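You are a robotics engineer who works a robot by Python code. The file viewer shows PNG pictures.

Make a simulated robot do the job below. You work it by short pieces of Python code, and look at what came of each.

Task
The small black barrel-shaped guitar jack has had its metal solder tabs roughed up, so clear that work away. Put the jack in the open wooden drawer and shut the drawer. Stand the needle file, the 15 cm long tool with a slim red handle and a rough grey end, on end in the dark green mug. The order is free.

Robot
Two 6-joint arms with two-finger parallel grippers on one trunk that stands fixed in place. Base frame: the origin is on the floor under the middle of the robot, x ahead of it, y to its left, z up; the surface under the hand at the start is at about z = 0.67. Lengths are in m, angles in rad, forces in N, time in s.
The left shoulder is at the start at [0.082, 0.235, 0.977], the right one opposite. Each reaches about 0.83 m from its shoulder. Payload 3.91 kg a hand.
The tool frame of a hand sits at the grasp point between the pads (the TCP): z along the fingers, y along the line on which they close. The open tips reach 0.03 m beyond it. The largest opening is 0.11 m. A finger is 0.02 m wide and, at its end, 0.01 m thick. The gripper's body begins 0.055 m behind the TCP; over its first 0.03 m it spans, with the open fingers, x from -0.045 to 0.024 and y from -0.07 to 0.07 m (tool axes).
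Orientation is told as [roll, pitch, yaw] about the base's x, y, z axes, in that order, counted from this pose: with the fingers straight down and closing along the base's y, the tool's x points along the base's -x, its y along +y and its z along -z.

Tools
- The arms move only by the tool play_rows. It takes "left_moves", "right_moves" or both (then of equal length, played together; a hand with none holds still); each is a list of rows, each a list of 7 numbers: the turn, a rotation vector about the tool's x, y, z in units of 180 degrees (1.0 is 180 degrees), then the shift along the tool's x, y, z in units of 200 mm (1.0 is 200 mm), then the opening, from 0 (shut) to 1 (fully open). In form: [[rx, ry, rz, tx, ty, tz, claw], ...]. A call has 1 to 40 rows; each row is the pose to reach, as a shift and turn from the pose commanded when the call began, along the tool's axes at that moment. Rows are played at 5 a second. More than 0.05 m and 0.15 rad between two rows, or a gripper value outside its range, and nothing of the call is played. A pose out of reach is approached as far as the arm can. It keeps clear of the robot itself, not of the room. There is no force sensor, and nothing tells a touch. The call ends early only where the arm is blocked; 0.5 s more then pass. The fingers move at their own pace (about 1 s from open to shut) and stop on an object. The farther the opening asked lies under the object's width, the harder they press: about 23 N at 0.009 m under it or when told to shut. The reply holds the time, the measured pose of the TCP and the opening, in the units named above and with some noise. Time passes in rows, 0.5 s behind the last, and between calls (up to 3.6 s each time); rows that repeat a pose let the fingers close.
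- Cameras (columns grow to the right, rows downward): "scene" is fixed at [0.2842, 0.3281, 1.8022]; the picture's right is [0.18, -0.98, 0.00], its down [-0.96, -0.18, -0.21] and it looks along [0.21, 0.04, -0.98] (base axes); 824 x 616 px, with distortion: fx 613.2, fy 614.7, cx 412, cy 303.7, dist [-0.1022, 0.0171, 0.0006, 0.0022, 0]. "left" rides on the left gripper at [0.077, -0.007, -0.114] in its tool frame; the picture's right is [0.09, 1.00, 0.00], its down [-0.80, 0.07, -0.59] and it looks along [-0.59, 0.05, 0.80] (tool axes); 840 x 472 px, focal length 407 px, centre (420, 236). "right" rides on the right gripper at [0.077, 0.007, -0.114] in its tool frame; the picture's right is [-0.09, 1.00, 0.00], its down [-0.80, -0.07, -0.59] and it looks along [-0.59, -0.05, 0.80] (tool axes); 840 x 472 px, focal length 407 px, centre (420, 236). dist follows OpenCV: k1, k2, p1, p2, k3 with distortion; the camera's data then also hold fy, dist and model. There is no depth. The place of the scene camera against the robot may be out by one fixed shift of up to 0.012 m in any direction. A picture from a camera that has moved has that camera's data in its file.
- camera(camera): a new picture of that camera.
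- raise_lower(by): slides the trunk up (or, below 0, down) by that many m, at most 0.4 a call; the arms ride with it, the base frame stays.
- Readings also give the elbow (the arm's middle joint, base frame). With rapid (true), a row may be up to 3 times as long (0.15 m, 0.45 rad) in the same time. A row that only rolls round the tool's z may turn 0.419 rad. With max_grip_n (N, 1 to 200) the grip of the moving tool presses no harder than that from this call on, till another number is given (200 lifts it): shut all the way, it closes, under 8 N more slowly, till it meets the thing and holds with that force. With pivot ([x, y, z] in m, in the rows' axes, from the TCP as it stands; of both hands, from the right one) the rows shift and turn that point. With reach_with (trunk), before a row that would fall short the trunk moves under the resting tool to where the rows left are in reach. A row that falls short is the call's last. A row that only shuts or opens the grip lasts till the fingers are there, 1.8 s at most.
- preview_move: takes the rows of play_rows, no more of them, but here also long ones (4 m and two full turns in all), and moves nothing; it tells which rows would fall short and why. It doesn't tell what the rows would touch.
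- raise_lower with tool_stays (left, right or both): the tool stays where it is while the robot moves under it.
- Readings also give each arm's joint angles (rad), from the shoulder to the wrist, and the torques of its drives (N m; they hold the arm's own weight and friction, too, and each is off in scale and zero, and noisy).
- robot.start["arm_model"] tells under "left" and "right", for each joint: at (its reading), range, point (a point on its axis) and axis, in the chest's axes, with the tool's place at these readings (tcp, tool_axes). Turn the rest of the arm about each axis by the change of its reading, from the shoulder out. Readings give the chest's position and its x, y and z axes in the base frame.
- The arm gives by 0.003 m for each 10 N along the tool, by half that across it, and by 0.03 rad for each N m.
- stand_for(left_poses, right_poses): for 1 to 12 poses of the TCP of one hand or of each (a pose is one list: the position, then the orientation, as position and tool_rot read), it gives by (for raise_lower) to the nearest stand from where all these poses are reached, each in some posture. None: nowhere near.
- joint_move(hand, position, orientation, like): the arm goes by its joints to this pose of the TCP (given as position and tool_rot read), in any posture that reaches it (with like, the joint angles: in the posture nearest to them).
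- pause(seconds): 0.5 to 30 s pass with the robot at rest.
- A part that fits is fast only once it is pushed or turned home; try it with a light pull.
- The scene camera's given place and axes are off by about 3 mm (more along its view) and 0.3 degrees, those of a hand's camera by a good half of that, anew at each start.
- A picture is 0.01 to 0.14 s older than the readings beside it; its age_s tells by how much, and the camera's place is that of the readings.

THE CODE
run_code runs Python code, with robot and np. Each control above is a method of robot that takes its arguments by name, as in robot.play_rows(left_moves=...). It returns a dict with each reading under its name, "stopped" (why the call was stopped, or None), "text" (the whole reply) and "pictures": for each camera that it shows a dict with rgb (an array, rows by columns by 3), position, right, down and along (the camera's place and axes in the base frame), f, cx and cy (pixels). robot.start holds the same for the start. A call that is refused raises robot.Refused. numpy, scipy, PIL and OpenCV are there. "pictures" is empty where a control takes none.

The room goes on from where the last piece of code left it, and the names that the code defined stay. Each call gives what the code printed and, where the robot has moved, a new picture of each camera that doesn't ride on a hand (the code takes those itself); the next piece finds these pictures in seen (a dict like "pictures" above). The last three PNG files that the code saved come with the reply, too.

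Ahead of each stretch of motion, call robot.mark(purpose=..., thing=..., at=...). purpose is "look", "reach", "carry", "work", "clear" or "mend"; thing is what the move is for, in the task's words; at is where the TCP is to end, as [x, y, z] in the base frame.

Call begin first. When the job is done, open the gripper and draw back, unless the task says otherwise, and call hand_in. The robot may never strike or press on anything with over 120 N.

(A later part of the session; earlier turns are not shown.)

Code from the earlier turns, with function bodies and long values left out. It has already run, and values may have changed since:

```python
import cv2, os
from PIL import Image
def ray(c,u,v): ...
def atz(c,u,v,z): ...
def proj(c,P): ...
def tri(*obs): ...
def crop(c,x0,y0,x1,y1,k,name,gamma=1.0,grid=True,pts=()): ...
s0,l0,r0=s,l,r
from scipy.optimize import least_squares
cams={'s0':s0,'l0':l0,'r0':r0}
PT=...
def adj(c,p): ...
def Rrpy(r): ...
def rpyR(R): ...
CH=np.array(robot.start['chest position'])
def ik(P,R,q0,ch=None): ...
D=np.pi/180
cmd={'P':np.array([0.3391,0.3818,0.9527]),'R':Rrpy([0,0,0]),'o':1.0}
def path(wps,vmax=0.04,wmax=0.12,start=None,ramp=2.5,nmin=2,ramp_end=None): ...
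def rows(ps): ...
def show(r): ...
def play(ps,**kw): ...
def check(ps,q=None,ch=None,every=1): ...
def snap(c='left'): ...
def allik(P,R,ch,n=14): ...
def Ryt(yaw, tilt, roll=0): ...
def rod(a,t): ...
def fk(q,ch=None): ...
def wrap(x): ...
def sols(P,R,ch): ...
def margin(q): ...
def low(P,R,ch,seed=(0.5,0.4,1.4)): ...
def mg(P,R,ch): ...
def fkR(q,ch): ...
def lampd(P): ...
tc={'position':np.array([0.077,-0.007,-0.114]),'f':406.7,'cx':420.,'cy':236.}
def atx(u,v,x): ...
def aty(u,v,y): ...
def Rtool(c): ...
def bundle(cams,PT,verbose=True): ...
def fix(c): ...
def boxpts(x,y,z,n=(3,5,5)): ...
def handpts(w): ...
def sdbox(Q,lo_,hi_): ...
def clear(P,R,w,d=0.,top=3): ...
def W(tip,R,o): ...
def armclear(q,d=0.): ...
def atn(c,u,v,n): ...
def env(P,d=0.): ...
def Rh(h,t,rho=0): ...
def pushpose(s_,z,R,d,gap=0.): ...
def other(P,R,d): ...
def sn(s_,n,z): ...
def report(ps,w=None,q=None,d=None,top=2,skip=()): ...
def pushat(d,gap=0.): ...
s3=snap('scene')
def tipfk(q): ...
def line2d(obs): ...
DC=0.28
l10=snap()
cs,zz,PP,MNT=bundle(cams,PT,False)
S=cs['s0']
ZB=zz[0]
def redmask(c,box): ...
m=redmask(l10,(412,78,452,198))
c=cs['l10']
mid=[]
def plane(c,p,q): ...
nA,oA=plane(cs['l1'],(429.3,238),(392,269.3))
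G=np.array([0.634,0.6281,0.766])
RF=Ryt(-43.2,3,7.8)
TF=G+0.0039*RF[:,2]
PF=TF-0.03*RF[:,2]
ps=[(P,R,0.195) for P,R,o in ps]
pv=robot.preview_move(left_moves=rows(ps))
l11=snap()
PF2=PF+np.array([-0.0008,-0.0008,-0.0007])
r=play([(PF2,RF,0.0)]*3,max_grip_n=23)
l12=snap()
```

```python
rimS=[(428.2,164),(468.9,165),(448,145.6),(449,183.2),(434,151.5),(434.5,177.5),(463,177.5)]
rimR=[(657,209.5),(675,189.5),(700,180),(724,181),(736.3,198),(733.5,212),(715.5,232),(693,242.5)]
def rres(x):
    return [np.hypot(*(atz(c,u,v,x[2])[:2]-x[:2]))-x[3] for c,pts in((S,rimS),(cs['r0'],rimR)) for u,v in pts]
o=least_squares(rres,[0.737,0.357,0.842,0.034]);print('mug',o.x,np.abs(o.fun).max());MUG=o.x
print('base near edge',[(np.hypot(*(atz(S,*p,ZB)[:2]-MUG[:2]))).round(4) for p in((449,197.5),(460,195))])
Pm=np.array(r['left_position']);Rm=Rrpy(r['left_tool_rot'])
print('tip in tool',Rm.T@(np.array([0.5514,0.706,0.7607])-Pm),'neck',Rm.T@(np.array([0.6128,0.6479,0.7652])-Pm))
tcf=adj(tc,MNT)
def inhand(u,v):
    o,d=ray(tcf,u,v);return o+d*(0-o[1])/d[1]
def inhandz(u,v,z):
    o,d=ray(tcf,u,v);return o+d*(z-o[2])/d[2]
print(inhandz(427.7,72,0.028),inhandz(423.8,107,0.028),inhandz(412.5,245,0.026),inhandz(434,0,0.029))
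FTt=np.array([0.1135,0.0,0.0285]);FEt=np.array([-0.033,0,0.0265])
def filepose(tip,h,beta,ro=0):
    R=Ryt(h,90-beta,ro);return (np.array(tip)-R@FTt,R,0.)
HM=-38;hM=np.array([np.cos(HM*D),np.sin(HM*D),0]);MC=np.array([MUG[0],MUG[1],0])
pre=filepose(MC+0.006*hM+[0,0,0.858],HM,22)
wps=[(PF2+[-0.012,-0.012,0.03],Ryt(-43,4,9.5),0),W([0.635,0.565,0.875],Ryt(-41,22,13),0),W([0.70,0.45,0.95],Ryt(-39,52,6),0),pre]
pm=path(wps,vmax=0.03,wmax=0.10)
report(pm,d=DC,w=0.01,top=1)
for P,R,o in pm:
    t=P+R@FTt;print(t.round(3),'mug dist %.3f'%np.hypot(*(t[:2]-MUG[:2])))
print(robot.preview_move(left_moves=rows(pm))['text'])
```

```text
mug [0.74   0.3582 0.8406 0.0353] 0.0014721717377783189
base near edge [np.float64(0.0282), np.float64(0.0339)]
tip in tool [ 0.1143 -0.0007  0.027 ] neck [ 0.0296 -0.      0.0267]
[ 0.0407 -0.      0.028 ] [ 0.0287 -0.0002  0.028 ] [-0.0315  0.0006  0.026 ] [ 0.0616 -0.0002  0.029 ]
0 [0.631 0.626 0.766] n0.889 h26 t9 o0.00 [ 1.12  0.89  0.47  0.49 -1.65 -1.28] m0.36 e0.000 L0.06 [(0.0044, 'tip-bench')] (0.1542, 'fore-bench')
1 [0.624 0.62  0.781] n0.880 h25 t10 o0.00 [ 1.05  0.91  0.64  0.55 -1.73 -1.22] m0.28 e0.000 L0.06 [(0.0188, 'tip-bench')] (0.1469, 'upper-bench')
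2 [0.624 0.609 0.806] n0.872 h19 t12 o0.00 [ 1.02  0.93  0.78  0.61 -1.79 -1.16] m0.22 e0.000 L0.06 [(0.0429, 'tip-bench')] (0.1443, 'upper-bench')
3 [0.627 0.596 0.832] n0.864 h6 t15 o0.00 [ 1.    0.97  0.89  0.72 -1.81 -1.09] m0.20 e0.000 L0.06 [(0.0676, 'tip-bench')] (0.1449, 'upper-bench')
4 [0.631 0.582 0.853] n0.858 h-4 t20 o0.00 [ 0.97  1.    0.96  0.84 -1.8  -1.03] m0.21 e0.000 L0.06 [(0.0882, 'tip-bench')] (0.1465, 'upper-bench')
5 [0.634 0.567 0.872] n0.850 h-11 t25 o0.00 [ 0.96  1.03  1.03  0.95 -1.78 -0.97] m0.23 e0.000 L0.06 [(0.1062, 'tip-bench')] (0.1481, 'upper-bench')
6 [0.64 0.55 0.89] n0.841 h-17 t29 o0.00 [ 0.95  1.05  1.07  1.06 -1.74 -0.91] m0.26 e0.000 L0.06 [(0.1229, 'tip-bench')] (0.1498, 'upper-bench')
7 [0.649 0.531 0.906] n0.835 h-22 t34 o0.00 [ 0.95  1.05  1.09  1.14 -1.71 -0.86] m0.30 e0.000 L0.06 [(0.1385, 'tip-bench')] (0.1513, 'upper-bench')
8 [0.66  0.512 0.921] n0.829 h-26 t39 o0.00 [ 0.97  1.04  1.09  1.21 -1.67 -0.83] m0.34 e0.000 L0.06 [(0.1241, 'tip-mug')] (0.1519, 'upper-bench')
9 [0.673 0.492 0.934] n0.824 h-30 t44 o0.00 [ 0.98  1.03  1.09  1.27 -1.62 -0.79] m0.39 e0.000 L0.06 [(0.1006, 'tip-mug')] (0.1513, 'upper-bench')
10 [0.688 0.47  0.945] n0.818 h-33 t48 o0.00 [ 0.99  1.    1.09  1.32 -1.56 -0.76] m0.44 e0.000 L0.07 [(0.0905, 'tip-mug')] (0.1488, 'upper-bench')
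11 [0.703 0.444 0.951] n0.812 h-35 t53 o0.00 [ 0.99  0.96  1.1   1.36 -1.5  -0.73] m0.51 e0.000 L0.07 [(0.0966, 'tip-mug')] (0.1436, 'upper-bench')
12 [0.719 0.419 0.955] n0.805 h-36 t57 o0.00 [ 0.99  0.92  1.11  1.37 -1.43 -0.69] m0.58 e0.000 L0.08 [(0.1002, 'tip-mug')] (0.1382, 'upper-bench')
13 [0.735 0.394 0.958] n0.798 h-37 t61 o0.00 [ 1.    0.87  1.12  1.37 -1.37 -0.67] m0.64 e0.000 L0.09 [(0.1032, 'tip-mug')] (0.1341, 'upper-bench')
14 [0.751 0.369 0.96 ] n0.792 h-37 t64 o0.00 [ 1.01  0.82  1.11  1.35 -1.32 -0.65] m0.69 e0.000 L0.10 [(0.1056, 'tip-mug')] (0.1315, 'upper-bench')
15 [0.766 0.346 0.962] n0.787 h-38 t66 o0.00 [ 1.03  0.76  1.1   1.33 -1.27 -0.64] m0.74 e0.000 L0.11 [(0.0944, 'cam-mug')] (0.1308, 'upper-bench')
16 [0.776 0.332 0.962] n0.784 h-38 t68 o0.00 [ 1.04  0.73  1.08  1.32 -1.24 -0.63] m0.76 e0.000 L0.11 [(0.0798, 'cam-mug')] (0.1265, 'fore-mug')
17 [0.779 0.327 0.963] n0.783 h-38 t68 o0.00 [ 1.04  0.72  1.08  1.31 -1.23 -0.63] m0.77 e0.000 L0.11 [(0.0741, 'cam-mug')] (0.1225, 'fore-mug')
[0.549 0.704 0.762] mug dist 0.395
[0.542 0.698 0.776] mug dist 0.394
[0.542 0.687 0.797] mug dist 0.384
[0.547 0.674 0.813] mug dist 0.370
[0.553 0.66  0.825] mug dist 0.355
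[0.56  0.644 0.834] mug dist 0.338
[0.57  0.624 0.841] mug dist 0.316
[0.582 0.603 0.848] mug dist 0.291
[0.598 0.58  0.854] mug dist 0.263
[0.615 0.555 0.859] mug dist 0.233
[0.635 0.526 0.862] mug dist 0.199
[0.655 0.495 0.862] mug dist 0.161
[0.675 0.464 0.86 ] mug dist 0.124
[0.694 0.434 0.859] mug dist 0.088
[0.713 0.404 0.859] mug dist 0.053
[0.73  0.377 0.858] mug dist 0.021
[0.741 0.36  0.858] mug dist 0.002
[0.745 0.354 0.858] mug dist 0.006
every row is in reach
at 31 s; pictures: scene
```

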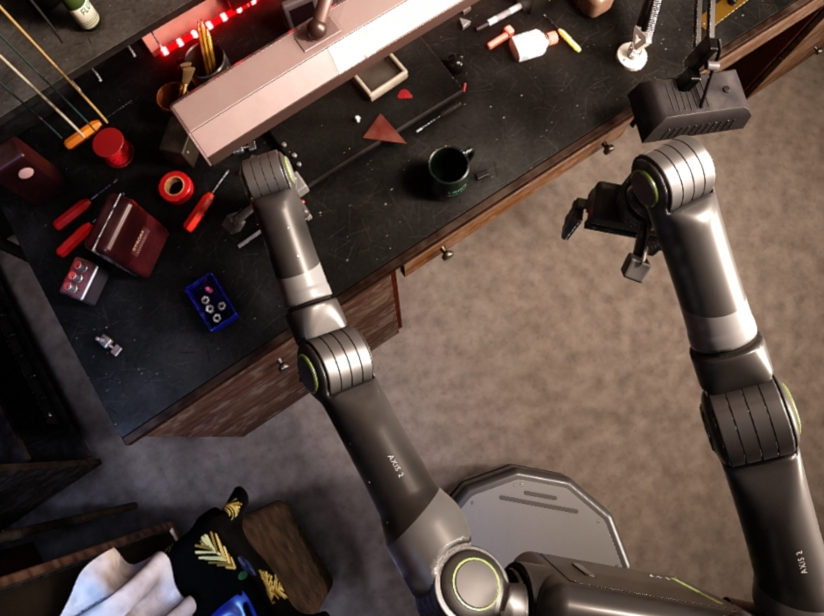

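```python
FTt=np.array([0.1138,-0.0003,0.0278])
pre=filepose(MC+0.006*hM+[0,0,0.858],HM,22)
wps=[(PF2+[-0.014,-0.014,0.028],Ryt(-43,4,10),0),W([0.617,0.547,0.872],Ryt(-40,24,14),0),W([0.682,0.435,0.948],Ryt(-38,52,6),0),pre]
pm=path(wps,vmax=0.03,wmax=0.10,ramp=3)
report(pm,d=DC,w=0.01,top=1)
HP2=np.vstack(list(handpts(0.01).values()))
print('hand-lamp',[round(min(lampd(p) for p in P+HP2@R.T),3) for P,R,o in pm[::2]])
print('tip z',[round((P+R@FTt)[2],3) for P,R,o in pm])
pv=robot.preview_move(left_moves=rows(pm));print(pv['text']);assert 'short' not in pv['text']
fin=filepose(MC-0.010*hM+[0,0,0.768],HM,22)
robot.mark(purpose='carry',thing='needle file',at=[float(v) for v in fin[0]])
r=play(pm)
l13=snap();Image.fromarray(l13['rgb']).save('a.png')
s5=snap('scene');Pm=np.array(r['left_position']);Rm=Rrpy(r['left_tool_rot'])
crop(s5,380,70,520,220,7,'b.png',0.6,pts=[proj(S,Pm+Rm@FTt)])
```

```text
0 [0.631 0.626 0.766] n0.889 h26 t9 o0.00 [ 1.12  0.88  0.47  0.49 -1.64 -1.28] m0.36 e0.000 L0.06 [(0.0035, 'tip-bench')] (0.1537, 'fore-bench')
1 [0.625 0.62  0.778] n0.881 h26 t10 o0.00 [ 1.04  0.91  0.64  0.55 -1.72 -1.22] m0.29 e0.000 L0.06 [(0.0153, 'tip-bench')] (0.1455, 'upper-bench')
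2 [0.619 0.609 0.798] n0.868 h23 t12 o0.00 [ 0.98  0.93  0.82  0.62 -1.79 -1.14] m0.21 e0.000 L0.07 [(0.0354, 'tip-bench')] (0.1385, 'upper-bench')
3 [0.616 0.592 0.823] n0.854 h10 t15 o0.00 [ 0.92  0.98  0.99  0.76 -1.82 -1.04] m0.18 e0.000 L0.07 [(0.0588, 'tip-bench')] (0.1364, 'upper-bench')
4 [0.616 0.575 0.843] n0.842 h-1 t20 o0.00 [ 0.88  1.02  1.1   0.9  -1.81 -0.94] m0.20 e0.000 L0.08 [(0.0782, 'tip-bench')] (0.1376, 'upper-bench')
5 [0.616 0.558 0.862] n0.830 h-8 t25 o0.00 [ 0.84  1.07  1.19  1.02 -1.76 -0.86] m0.24 e0.000 L0.09 [(0.0956, 'tip-bench')] (0.1404, 'upper-bench')
6 [0.619 0.538 0.88 ] n0.818 h-14 t30 o0.00 [ 0.82  1.1   1.26  1.14 -1.72 -0.79] m0.29 e0.000 L0.09 [(0.1132, 'tip-bench')] (0.1435, 'upper-bench')
7 [0.626 0.517 0.898] n0.808 h-20 t34 o0.00 [ 0.82  1.1   1.29  1.22 -1.67 -0.73] m0.34 e0.000 L0.09 [(0.1305, 'tip-bench')] (0.1455, 'upper-bench')
8 [0.638 0.497 0.915] n0.802 h-25 t39 o0.00 [ 0.85  1.09  1.29  1.29 -1.63 -0.69] m0.38 e0.000 L0.09 [(0.1239, 'tip-mug')] (0.1457, 'upper-bench')
9 [0.652 0.475 0.93 ] n0.798 h-28 t44 o0.00 [ 0.87  1.07  1.28  1.33 -1.58 -0.66] m0.43 e0.000 L0.09 [(0.0989, 'tip-mug')] (0.1443, 'upper-bench')
10 [0.669 0.452 0.942] n0.793 h-32 t49 o0.00 [ 0.9   1.03  1.26  1.36 -1.53 -0.63] m0.48 e0.000 L0.09 [(0.0883, 'tip-mug')] (0.1412, 'upper-bench')
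11 [0.687 0.427 0.95 ] n0.788 h-34 t54 o0.00 [ 0.91  0.99  1.26  1.38 -1.47 -0.61] m0.54 e0.000 L0.10 [(0.0952, 'tip-mug')] (0.1361, 'upper-bench')
12 [0.707 0.403 0.954] n0.785 h-35 t58 o0.00 [ 0.93  0.93  1.24  1.38 -1.41 -0.59] m0.60 e0.000 L0.10 [(0.0995, 'tip-mug')] (0.1312, 'upper-bench')
13 [0.727 0.38  0.958] n0.783 h-36 t61 o0.00 [ 0.96  0.87  1.21  1.36 -1.35 -0.59] m0.65 e0.000 L0.11 [(0.1031, 'tip-mug')] (0.1283, 'upper-bench')
14 [0.748 0.358 0.96 ] n0.782 h-37 t64 o0.00 [ 0.99  0.81  1.17  1.34 -1.3  -0.6 ] m0.70 e0.000 L0.11 [(0.1058, 'tip-mug')] (0.1277, 'upper-bench')
15 [0.766 0.341 0.962] n0.783 h-38 t67 o0.00 [ 1.02  0.76  1.12  1.32 -1.26 -0.61] m0.74 e0.000 L0.11 [(0.094, 'cam-mug')] (0.1293, 'upper-bench')
16 [0.777 0.331 0.963] n0.783 h-38 t68 o0.00 [ 1.04  0.73  1.08  1.31 -1.24 -0.63] m0.77 e0.000 L0.11 [(0.0785, 'cam-mug')] (0.1256, 'fore-mug')
17 [0.78  0.327 0.963] n0.783 h-38 t68 o0.00 [ 1.05  0.72  1.07  1.31 -1.23 -0.63] m0.77 e0.000 L0.11 [(0.0733, 'cam-mug')] (0.1226, 'fore-mug')
hand-lamp [np.float64(0.003), np.float64(0.014), np.float64(0.027), np.float64(0.036), np.float64(0.032), np.float64(0.027), np.float64(0.033), np.float64(0.037), np.float64(0.038)]
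tip z [np.float64(0.762), np.float64(0.773), np.float64(0.791), np.float64(0.807), np.float64(0.817), np.float64(0.825), np.float64(0.833), np.float64(0.841), np.float64(0.848), np.float64(0.855), np.float64(0.859), np.float64(0.86), np.float64(0.859), np.float64(0.859), np.float64(0.859), np.float64(0.858), np.float64(0.858), np.float64(0.858)]
every row is in reach
t 35.1
stopped None
left_position [0.7578, 0.3439, 0.974]
left_tool_rot [-0.001, -1.184, -0.662]
left_opening 0.0094
left_joint angles [1.042, 0.723, 0.0, 1.101, 1.307, -1.241, -0.609]
left_joint torques [18.99, 8.31, -0.29, 4.28, 0.47, 0.66, 0.05]
left_elbow [0.3753, 0.4221, 0.8876]
chest position [0.0056, 0.0023, 0.9761]
cmd [0.7582 0.3443 0.9739] [ 0.     -1.1868 -0.6632] err [-0.0004 -0.0004  0.0001]
at 35 s; pictures: scene, a.png, b.png
```

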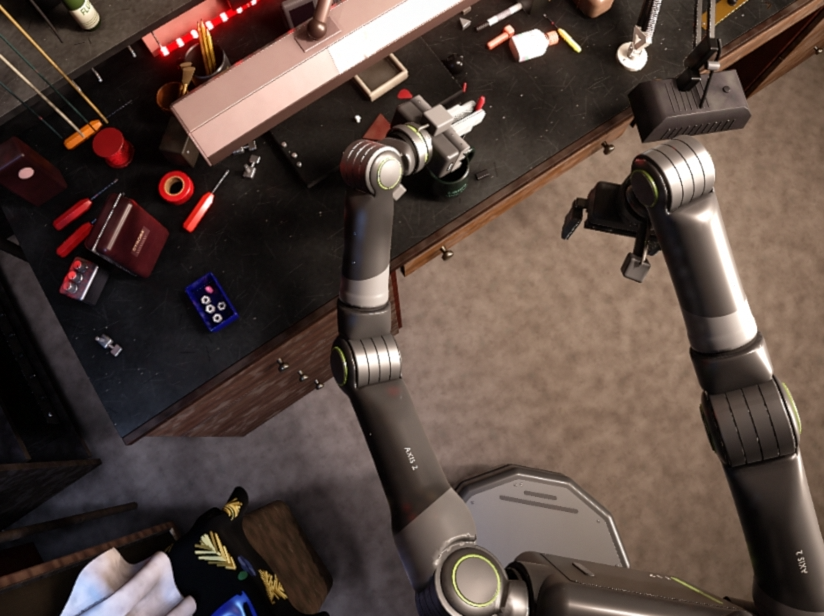

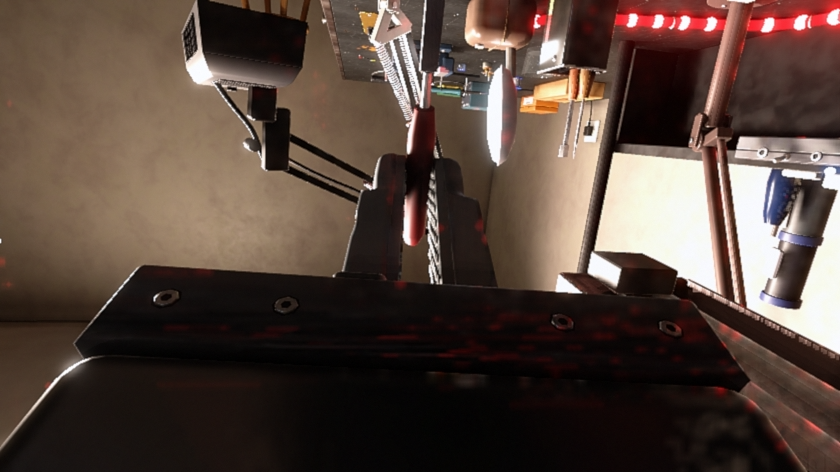

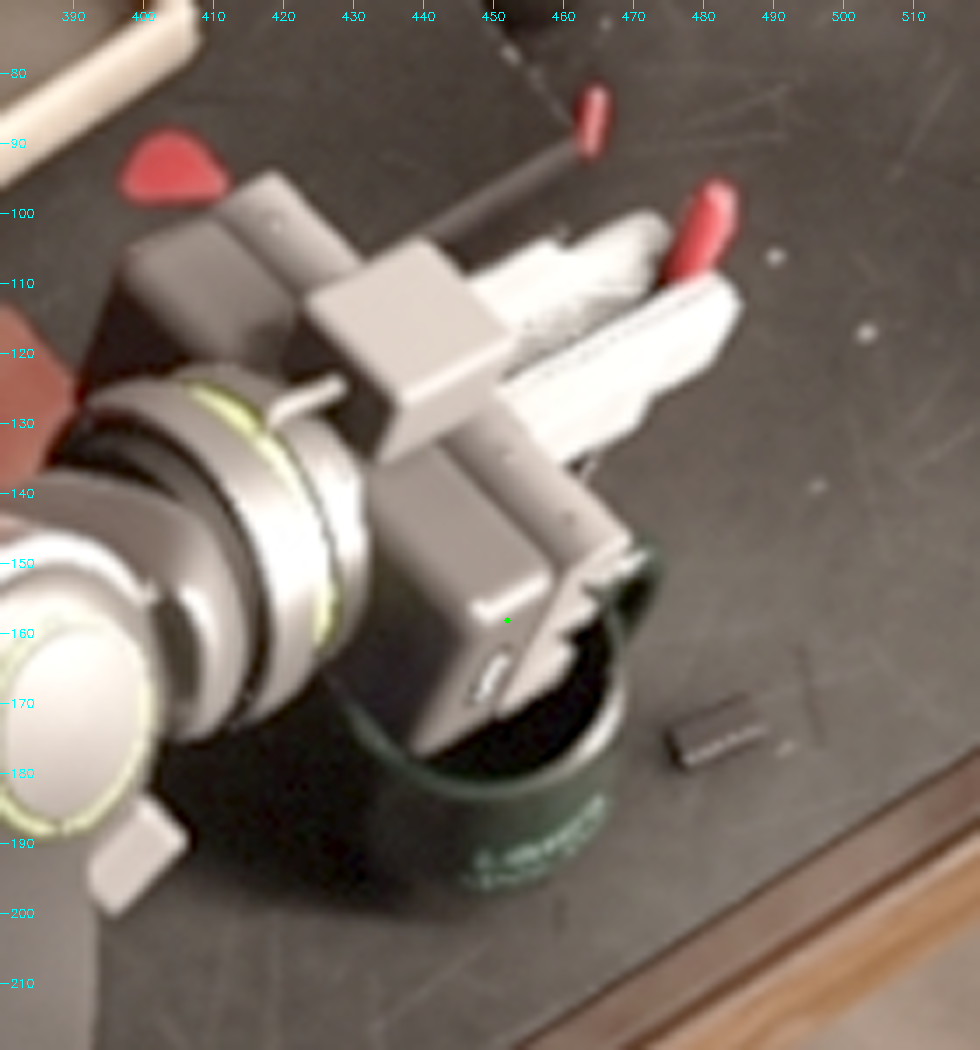

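```python
r1=snap('right')
dR=np.r_[0.0001,0.0008,-0.0003,0.0018,0.0005,-0.0021];r1c=adj(r1,dR)
tipw=Pm+Rm@FTt
crop(r1,620,120,840,340,5,'a.png',0.6,pts=[proj(r1c,tipw),proj(r1c,MUG[:3])])
crop(l13,340,0,500,290,3,'b.png',0.6,pts=[(427.7,72),(423.8,107),(412.5,245),(434,0)])
print(tipw,proj(r1c,tipw))
```

```text
[0.744  0.3542 0.8581] [699.3282 226.6089]
at 35 s; pictures: a.png, b.png
```

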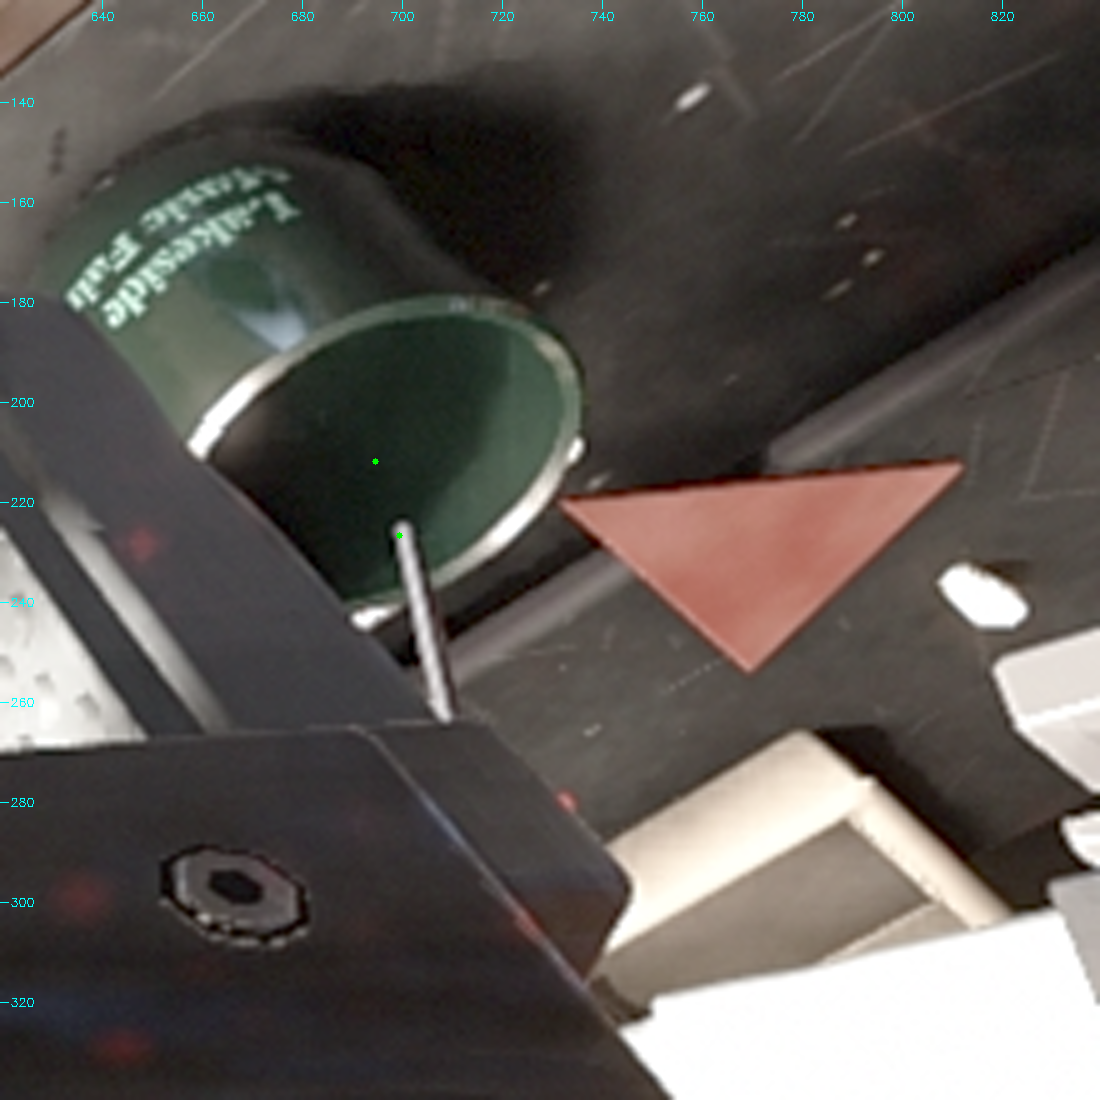

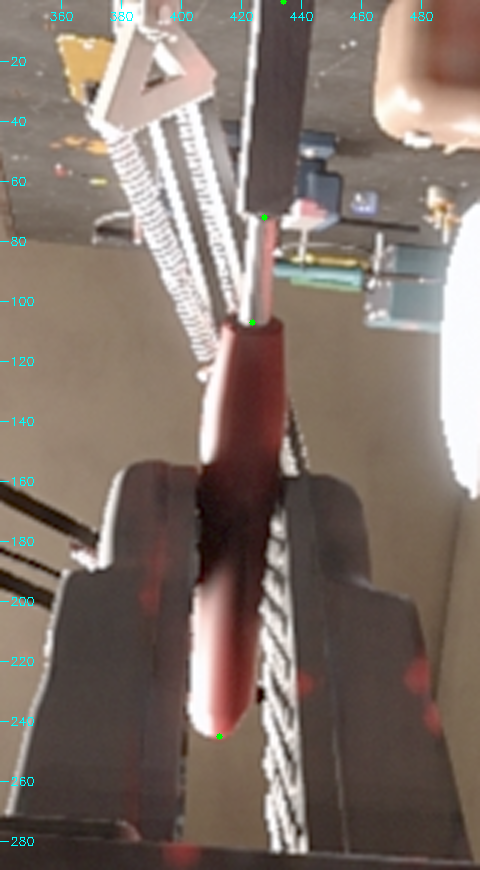

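```python
FTt=np.array([0.115,-0.0003,0.027])
fin=filepose(MC+0.002*hM+[0,0,0.7675],HM,17)
ps=path([fin],vmax=0.014,ramp=2,ramp_end=4)
report(ps,d=DC,w=0.01,top=2)
for P,R,o in ps:
    t=P+R@FTt;ax=-R[:,0];k=(MUG[2]-t[2])/ax[2];print(t.round(3),'shaft at rim %.4f'%((t+k*ax-MC)@hM))
robot.mark(purpose='carry',thing='needle file',at=[float(v) for v in fin[0]])
r=play(ps)
l14=snap();r2=snap('right')
crop(r2,620,120,840,340,4,'a.png',0.6)
crop(l14,300,0,560,290,3,'b.png',0.6,pts=[(427.7,72),(423.8,107),(412.5,245),(434,0)])
```

```text
0 [0.78  0.327 0.96 ] n0.783 h-38 t68 o0.00 [ 1.04  0.72  1.08  1.31 -1.23 -0.63] m0.78 e0.000 L0.11 [(0.0736, 'cam-mug'), (0.1053, 'tip-mug')] (0.1223, 'fore-mug')
1 [0.779 0.328 0.95 ] n0.783 h-38 t69 o0.00 [ 1.01  0.72  1.09  1.33 -1.21 -0.64] m0.80 e0.000 L0.12 [(0.0745, 'cam-mug'), (0.0959, 'tip-mug')] (0.1179, 'fore-mug')
2 [0.777 0.329 0.938] n0.783 h-38 t69 o0.00 [ 0.98  0.72  1.1   1.35 -1.18 -0.66] m0.83 e0.000 L0.13 [(0.0678, 'cam-mug'), (0.0836, 'tip-mug')] (0.1102, 'fore-mug')
3 [0.776 0.33  0.926] n0.782 h-38 t70 o0.00 [ 0.95  0.71  1.11  1.37 -1.15 -0.68] m0.85 e0.000 L0.14 [(0.069, 'cam-mug'), (0.0713, 'tip-mug')] (0.1034, 'fore-mug')
4 [0.775 0.331 0.913] n0.782 h-38 t71 o0.00 [ 0.91  0.71  1.12  1.39 -1.13 -0.7 ] m0.88 e0.000 L0.14 [(0.0589, 'tip-mug'), (0.0633, 'cam-mug')] (0.0959, 'fore-mug')
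5 [0.773 0.333 0.901] n0.782 h-38 t72 o0.00 [ 0.88  0.71  1.13  1.41 -1.1  -0.73] m0.91 e0.000 L0.15 [(0.0466, 'tip-mug'), (0.0554, 'fing-mug')] (0.0893, 'fore-mug')
6 [0.772 0.333 0.89 ] n0.782 h-38 t72 o0.00 [ 0.86  0.7   1.13  1.43 -1.08 -0.75] m0.93 e0.000 L0.16 [(0.0358, 'tip-mug'), (0.0444, 'fing-mug')] (0.0915, 'fore-mug')
7 [0.771 0.334 0.883] n0.782 h-38 t73 o0.00 [ 0.84  0.7   1.13  1.44 -1.06 -0.77] m0.95 e0.000 L0.16 [(0.0281, 'tip-mug'), (0.0365, 'fing-mug')] (0.0931, 'fore-mug')
8 [0.771 0.335 0.878] n0.782 h-38 t73 o0.00 [ 0.83  0.7   1.13  1.45 -1.05 -0.78] m0.96 e0.000 L0.17 [(0.0235, 'tip-mug'), (0.0318, 'fing-mug')] (0.0935, 'fore-bench')
9 [0.771 0.335 0.877] n0.782 h-38 t73 o0.00 [ 0.83  0.7   1.13  1.45 -1.05 -0.78] m0.96 e0.000 L0.17 [(0.022, 'tip-mug'), (0.0302, 'fing-mug')] (0.0925, 'fore-bench')
[0.744 0.355 0.854] shaft at rim -0.0006
[0.743 0.355 0.844] shaft at rim 0.0030
[0.743 0.356 0.831] shaft at rim 0.0075
[0.743 0.356 0.819] shaft at rim 0.0116
[0.743 0.356 0.806] shaft at rim 0.0153
[0.742 0.356 0.793] shaft at rim 0.0187
[0.742 0.357 0.782] shaft at rim 0.0213
[0.742 0.357 0.774] shaft at rim 0.0231
[0.742 0.357 0.769] shaft at rim 0.0240
[0.742 0.357 0.767] shaft at rim 0.0243
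t 37.4
stopped None
left_position [0.747, 0.3518, 0.8854]
left_tool_rot [0.001, -1.27, -0.667]
left_opening 0.0094
left_joint angles [0.82, 0.705, 0.0, 1.169, 1.442, -1.052, -0.756]
left_joint torques [17.71, 9.59, -0.35, 4.47, 0.64, 0.67, -0.01]
left_elbow [0.3339, 0.431, 0.8263]
chest position [0.0054, 0.0024, 0.9761]
cmd [0.7479 0.3524 0.8854] [-0.     -1.2741 -0.6632] err [-0.0009 -0.0006  0.    ]
at 37 s; pictures: scene, a.png, b.png
```

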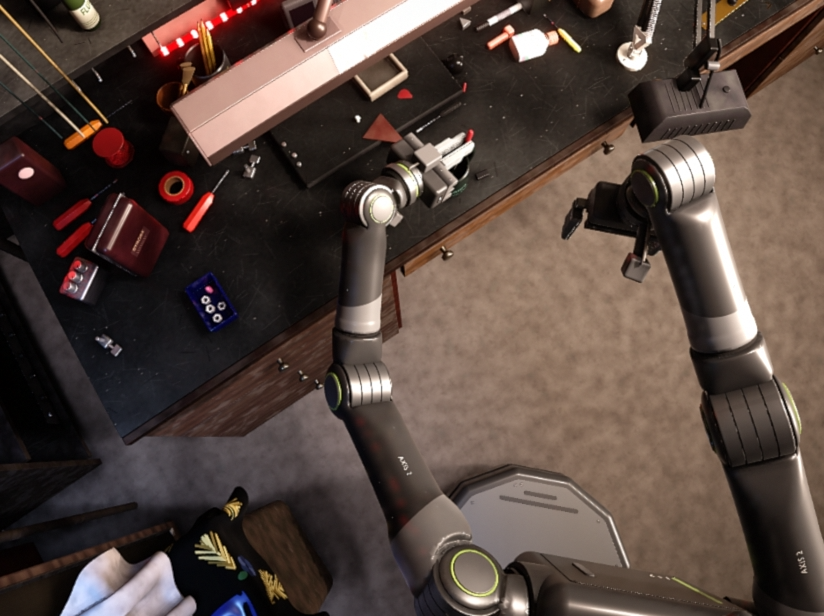

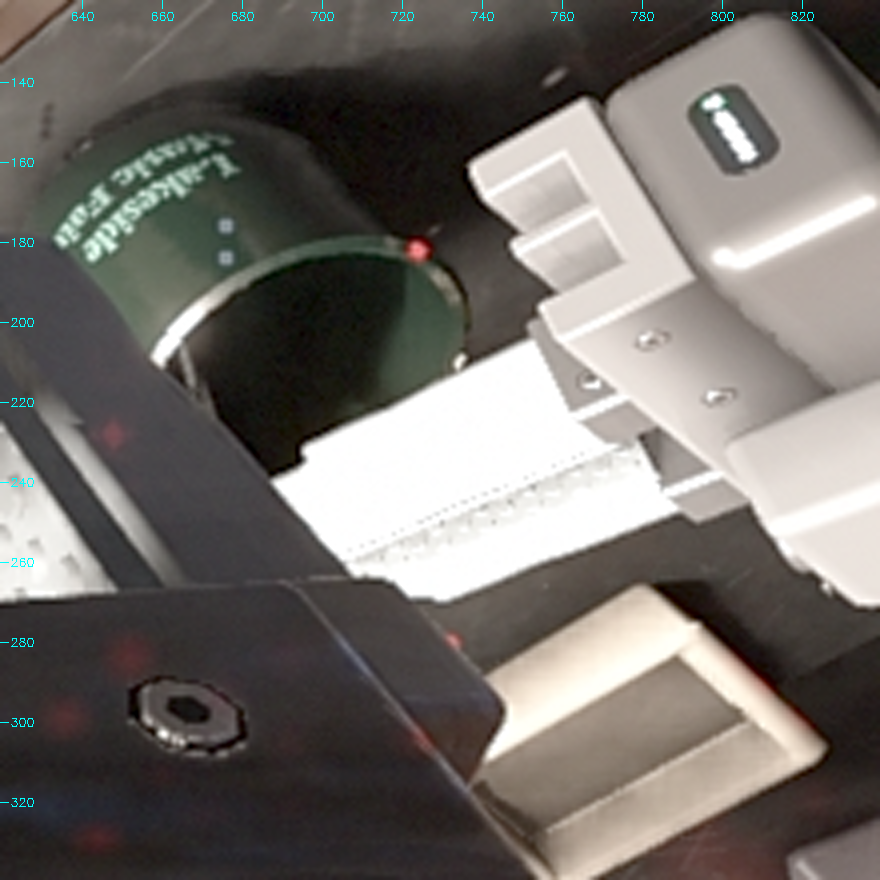

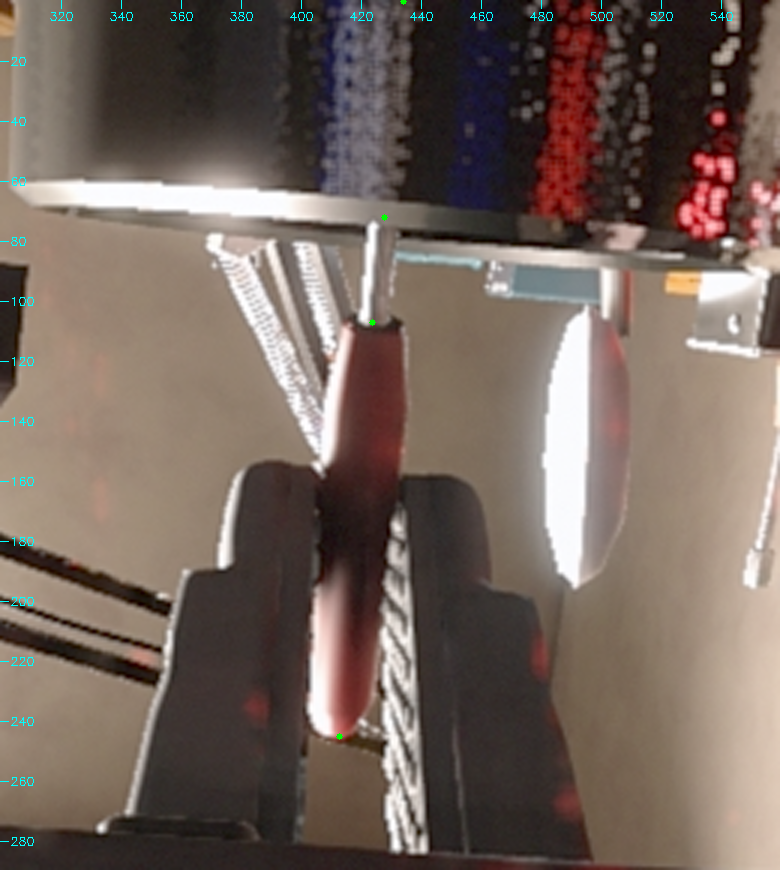

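```python
robot.mark(purpose='clear',thing='needle file',at=[float(v) for v in cmd['P']])
r=play([(cmd['P'],cmd['R'],0.4)])
l15=snap()
crop(l15,280,0,580,290,3,'b.png',0.6,pts=[(427.7,72),(423.8,107),(412.5,245),(434,0)])
tp=cmd['P']+0.03*cmd['R'][:,2]
wps=[W(tp-0.05*hM+[0,0,0.018],Ryt(HM,72),0.7),W([0.625,0.36,0.93],Ryt(-25,55),1.0)]
pz=path(wps,vmax=0.032)
report(pz,d=DC,top=2);print(robot.preview_move(left_moves=rows(pz))['text'])
```

```text
t 38.4
stopped None
left_position [0.7478, 0.3514, 0.8869]
left_tool_rot [-0.001, -1.27, -0.664]
left_opening 0.0443
left_joint angles [0.824, 0.705, 0.0, 1.166, 1.442, -1.054, -0.756]
left_joint torques [17.84, 9.03, -0.43, 4.32, 0.56, 0.65, 0.0]
left_elbow [0.3373, 0.4325, 0.8256]
chest position [0.0054, 0.0024, 0.9761]
cmd [0.7479 0.3524 0.8854] [-0.     -1.2741 -0.6632] err [-0.0001 -0.001   0.0015]
0 [0.767 0.339 0.878] n0.782 h-38 t73 o0.43 [ 0.82  0.71  1.14  1.46 -1.05 -0.78] m0.96 e0.000 L0.17 [(0.0237, 'tip-mug'), (0.0319, 'fing-mug')] (0.0931, 'fore-bench')
1 [0.757 0.35  0.883] n0.783 h-38 t73 o0.53 [ 0.8   0.75  1.17  1.49 -1.06 -0.77] m0.95 e0.000 L0.16 [(0.0287, 'tip-mug'), (0.037, 'fing-mug')] (0.0954, 'fore-bench')
2 [0.737 0.365 0.892] n0.779 h-38 t72 o0.67 [ 0.76  0.81  1.24  1.53 -1.07 -0.73] m0.93 e0.000 L0.16 [(0.0375, 'tip-mug'), (0.0461, 'fing-mug')] (0.1008, 'fore-bench')
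3 [0.712 0.366 0.902] n0.762 h-37 t71 o0.78 [ 0.71  0.87  1.36  1.52 -1.08 -0.61] m0.93 e0.000 L0.17 [(0.0477, 'tip-mug'), (0.057, 'fing-mug')] (0.11, 'fore-bench')
4 [0.687 0.366 0.911] n0.745 h-35 t67 o0.88 [ 0.67  0.93  1.5   1.46 -1.1  -0.44] m0.90 e0.000 L0.18 [(0.0567, 'tip-mug'), (0.0674, 'fing-mug')] (0.116, 'upper-bench')
5 [0.663 0.365 0.919] n0.727 h-32 t63 o0.95 [ 0.65  0.99  1.63  1.38 -1.16 -0.25] m0.85 e0.000 L0.19 [(0.0647, 'tip-mug'), (0.0774, 'fing-mug')] (0.1205, 'upper-bench')
6 [0.642 0.363 0.925] n0.710 h-28 t59 o0.99 [ 0.65  1.03  1.74  1.31 -1.25 -0.09] m0.76 e0.000 L0.20 [(0.0714, 'tip-mug'), (0.086, 'fing-mug')] (0.1246, 'upper-bench')
7 [0.629 0.361 0.929] n0.700 h-26 t56 o1.00 [ 0.66  1.04  1.79  1.27 -1.31  0.01] m0.69 e0.000 L0.21 [(0.0755, 'tip-mug'), (0.0925, 'fing-mug')] (0.1267, 'upper-bench')
8 [0.625 0.36  0.93 ] n0.697 h-25 t55 o1.00 [ 0.66  1.05  1.81  1.26 -1.34  0.03] m0.67 e0.000 L0.21 [(0.0768, 'tip-mug'), (0.0962, 'fing-mug')] (0.1273, 'upper-bench')
every row is in reach
at 38 s; pictures: scene, b.png
```

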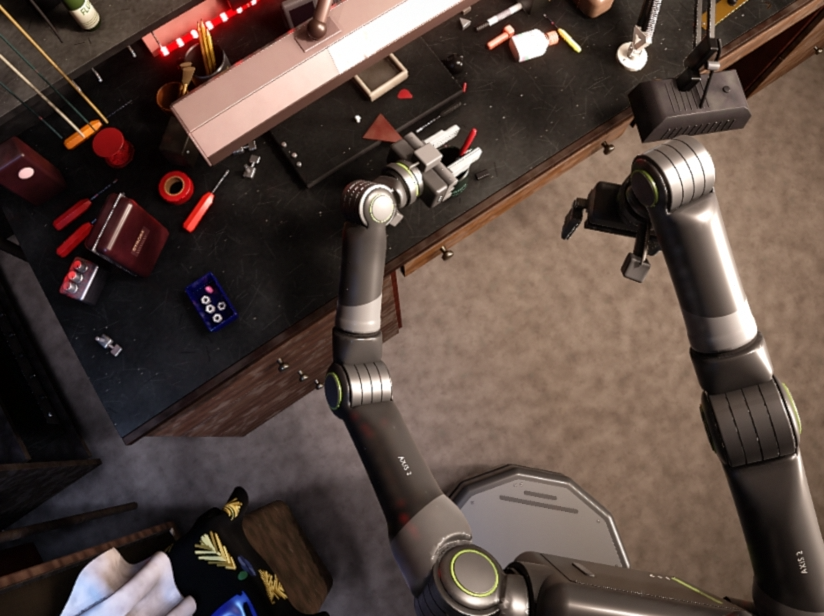

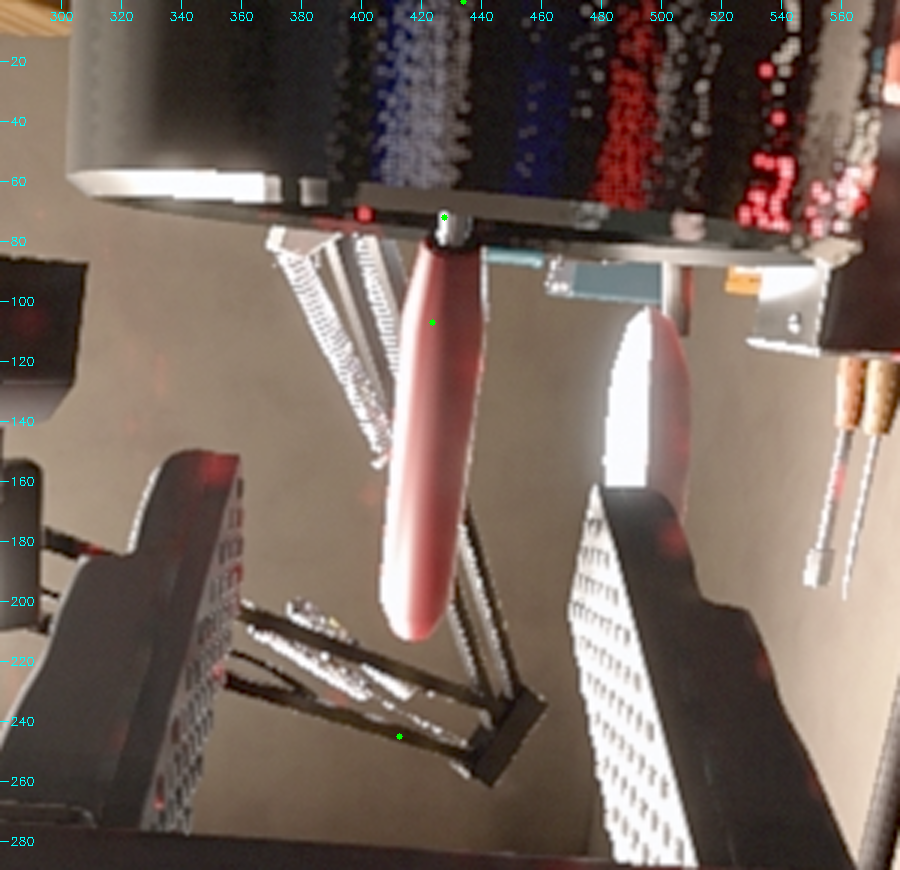

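```python
robot.mark(purpose='clear',thing='needle file',at=[float(v) for v in pz[-1][0]])
r=play(pz)
l16=snap();r3=snap('right');s6=snap('scene')
Image.fromarray(l16['rgb']).save('a.png')
crop(s6,380,80,660,300,4,'b.png',0.6)
df=np.abs(cv2.GaussianBlur(s6['rgb'],(3,3),0).astype(int)-cv2.GaussianBlur(s0['rgb'],(3,3),0).astype(int)).max(2)
Image.fromarray(np.clip(df*3,0,255).astype(np.uint8)).save('c.png')
```

```text
t 41.0
stopped None
left_position [0.6021, 0.3689, 0.9491]
left_tool_rot [0.003, -0.96, -0.435]
left_opening 0.1084
left_joint angles [0.667, 1.056, 0.0, 1.836, 1.255, -1.344, 0.058]
left_joint torques [13.02, 10.22, -0.33, 0.95, 0.02, 0.8, -0.01]
left_elbow [0.2555, 0.5241, 0.872]
chest position [0.0055, 0.002, 0.9778]
cmd [0.6027 0.3704 0.9472] [ 0.     -0.9599 -0.4363] err [-0.0006 -0.0015  0.0019]
at 41 s; pictures: scene, a.png, b.png, c.png
```

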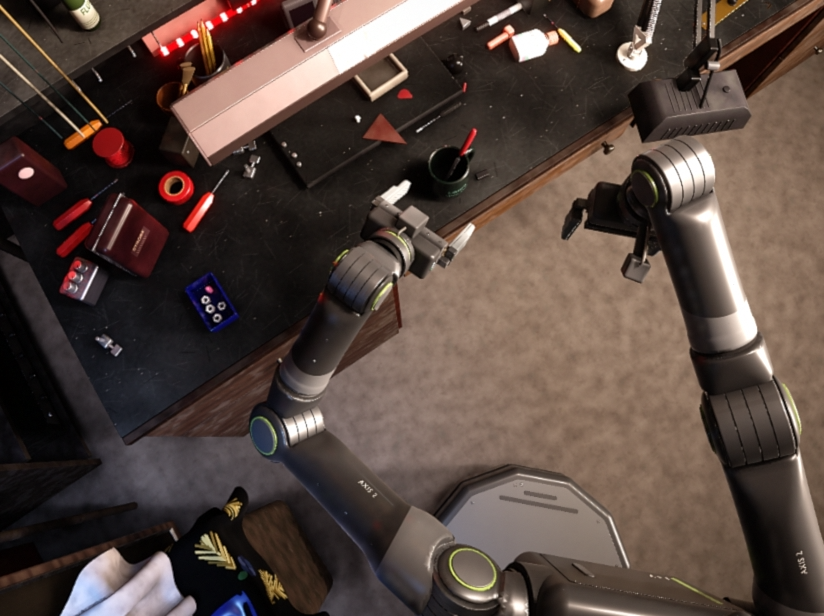

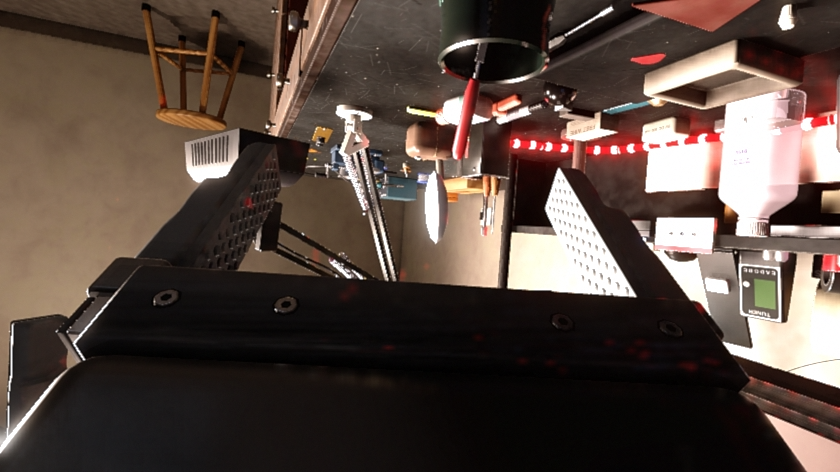

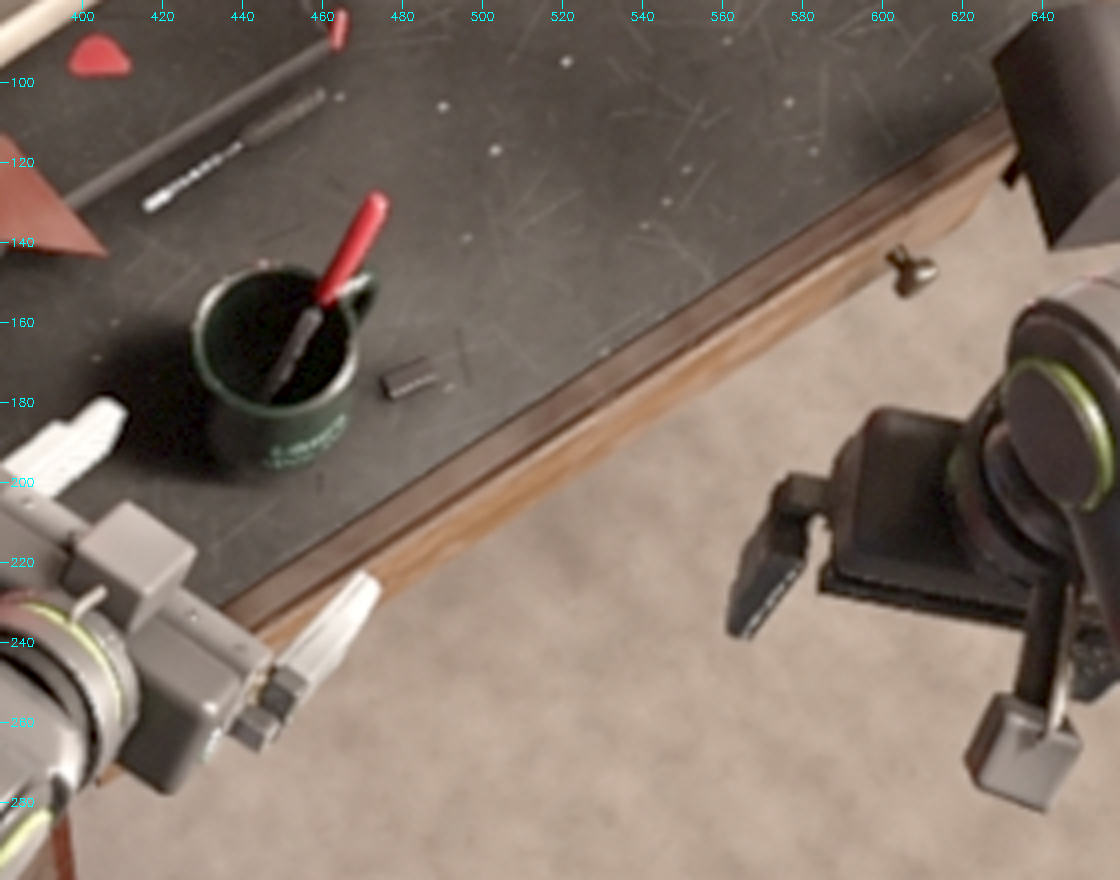

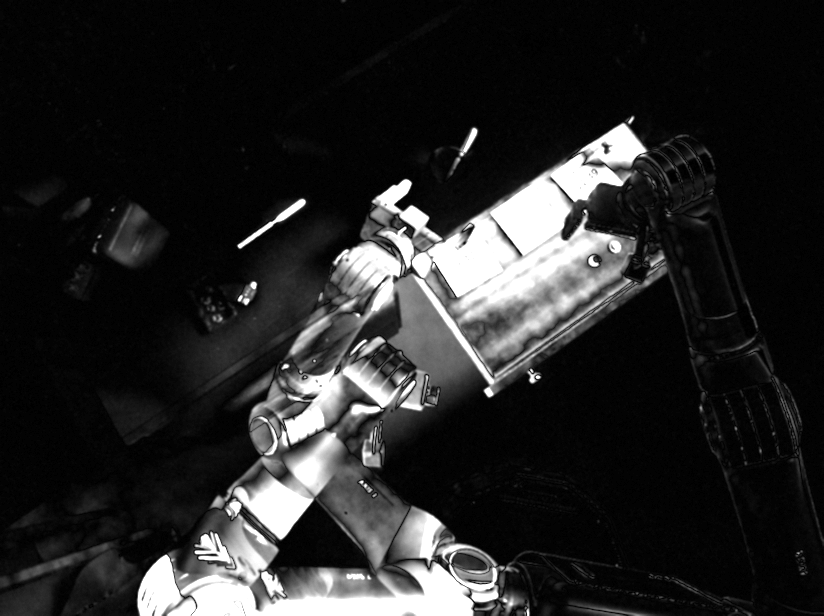

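```python
top=tri((S,474.3,128.8),(fix(l16),457.5,158.5));nk=tri((S,460.5,155.3),(fix(l16),474,78.5))
ax=top[0]-nk[0];ax/=np.linalg.norm(ax);print(top,nk,'lean',np.arccos(ax[2])/D,'tip',nk[0]-0.085*ax)
def cen(c):
    a=c['rgb'][136:160,596:620].astype(np.float32).mean(2);return a
print('knob shift since it was pressed home (px)',cv2.phaseCorrelate(cen(s3),cen(s6))[0])
```

```text
(array([0.7851, 0.326 , 0.8945]), [0.0002, 0.0002]) (array([0.7602, 0.3413, 0.8413]), [0.0003, 0.0003]) lean 28.69189764668558 tip [0.7255 0.3626 0.7667]
knob shift since it was pressed home (px) (-0.06268455703589204, -0.007258509587613204)
at 41 s; pictures: none, as the robot has not moved
```

Request:
hand_in()

```text
Handed in.
```

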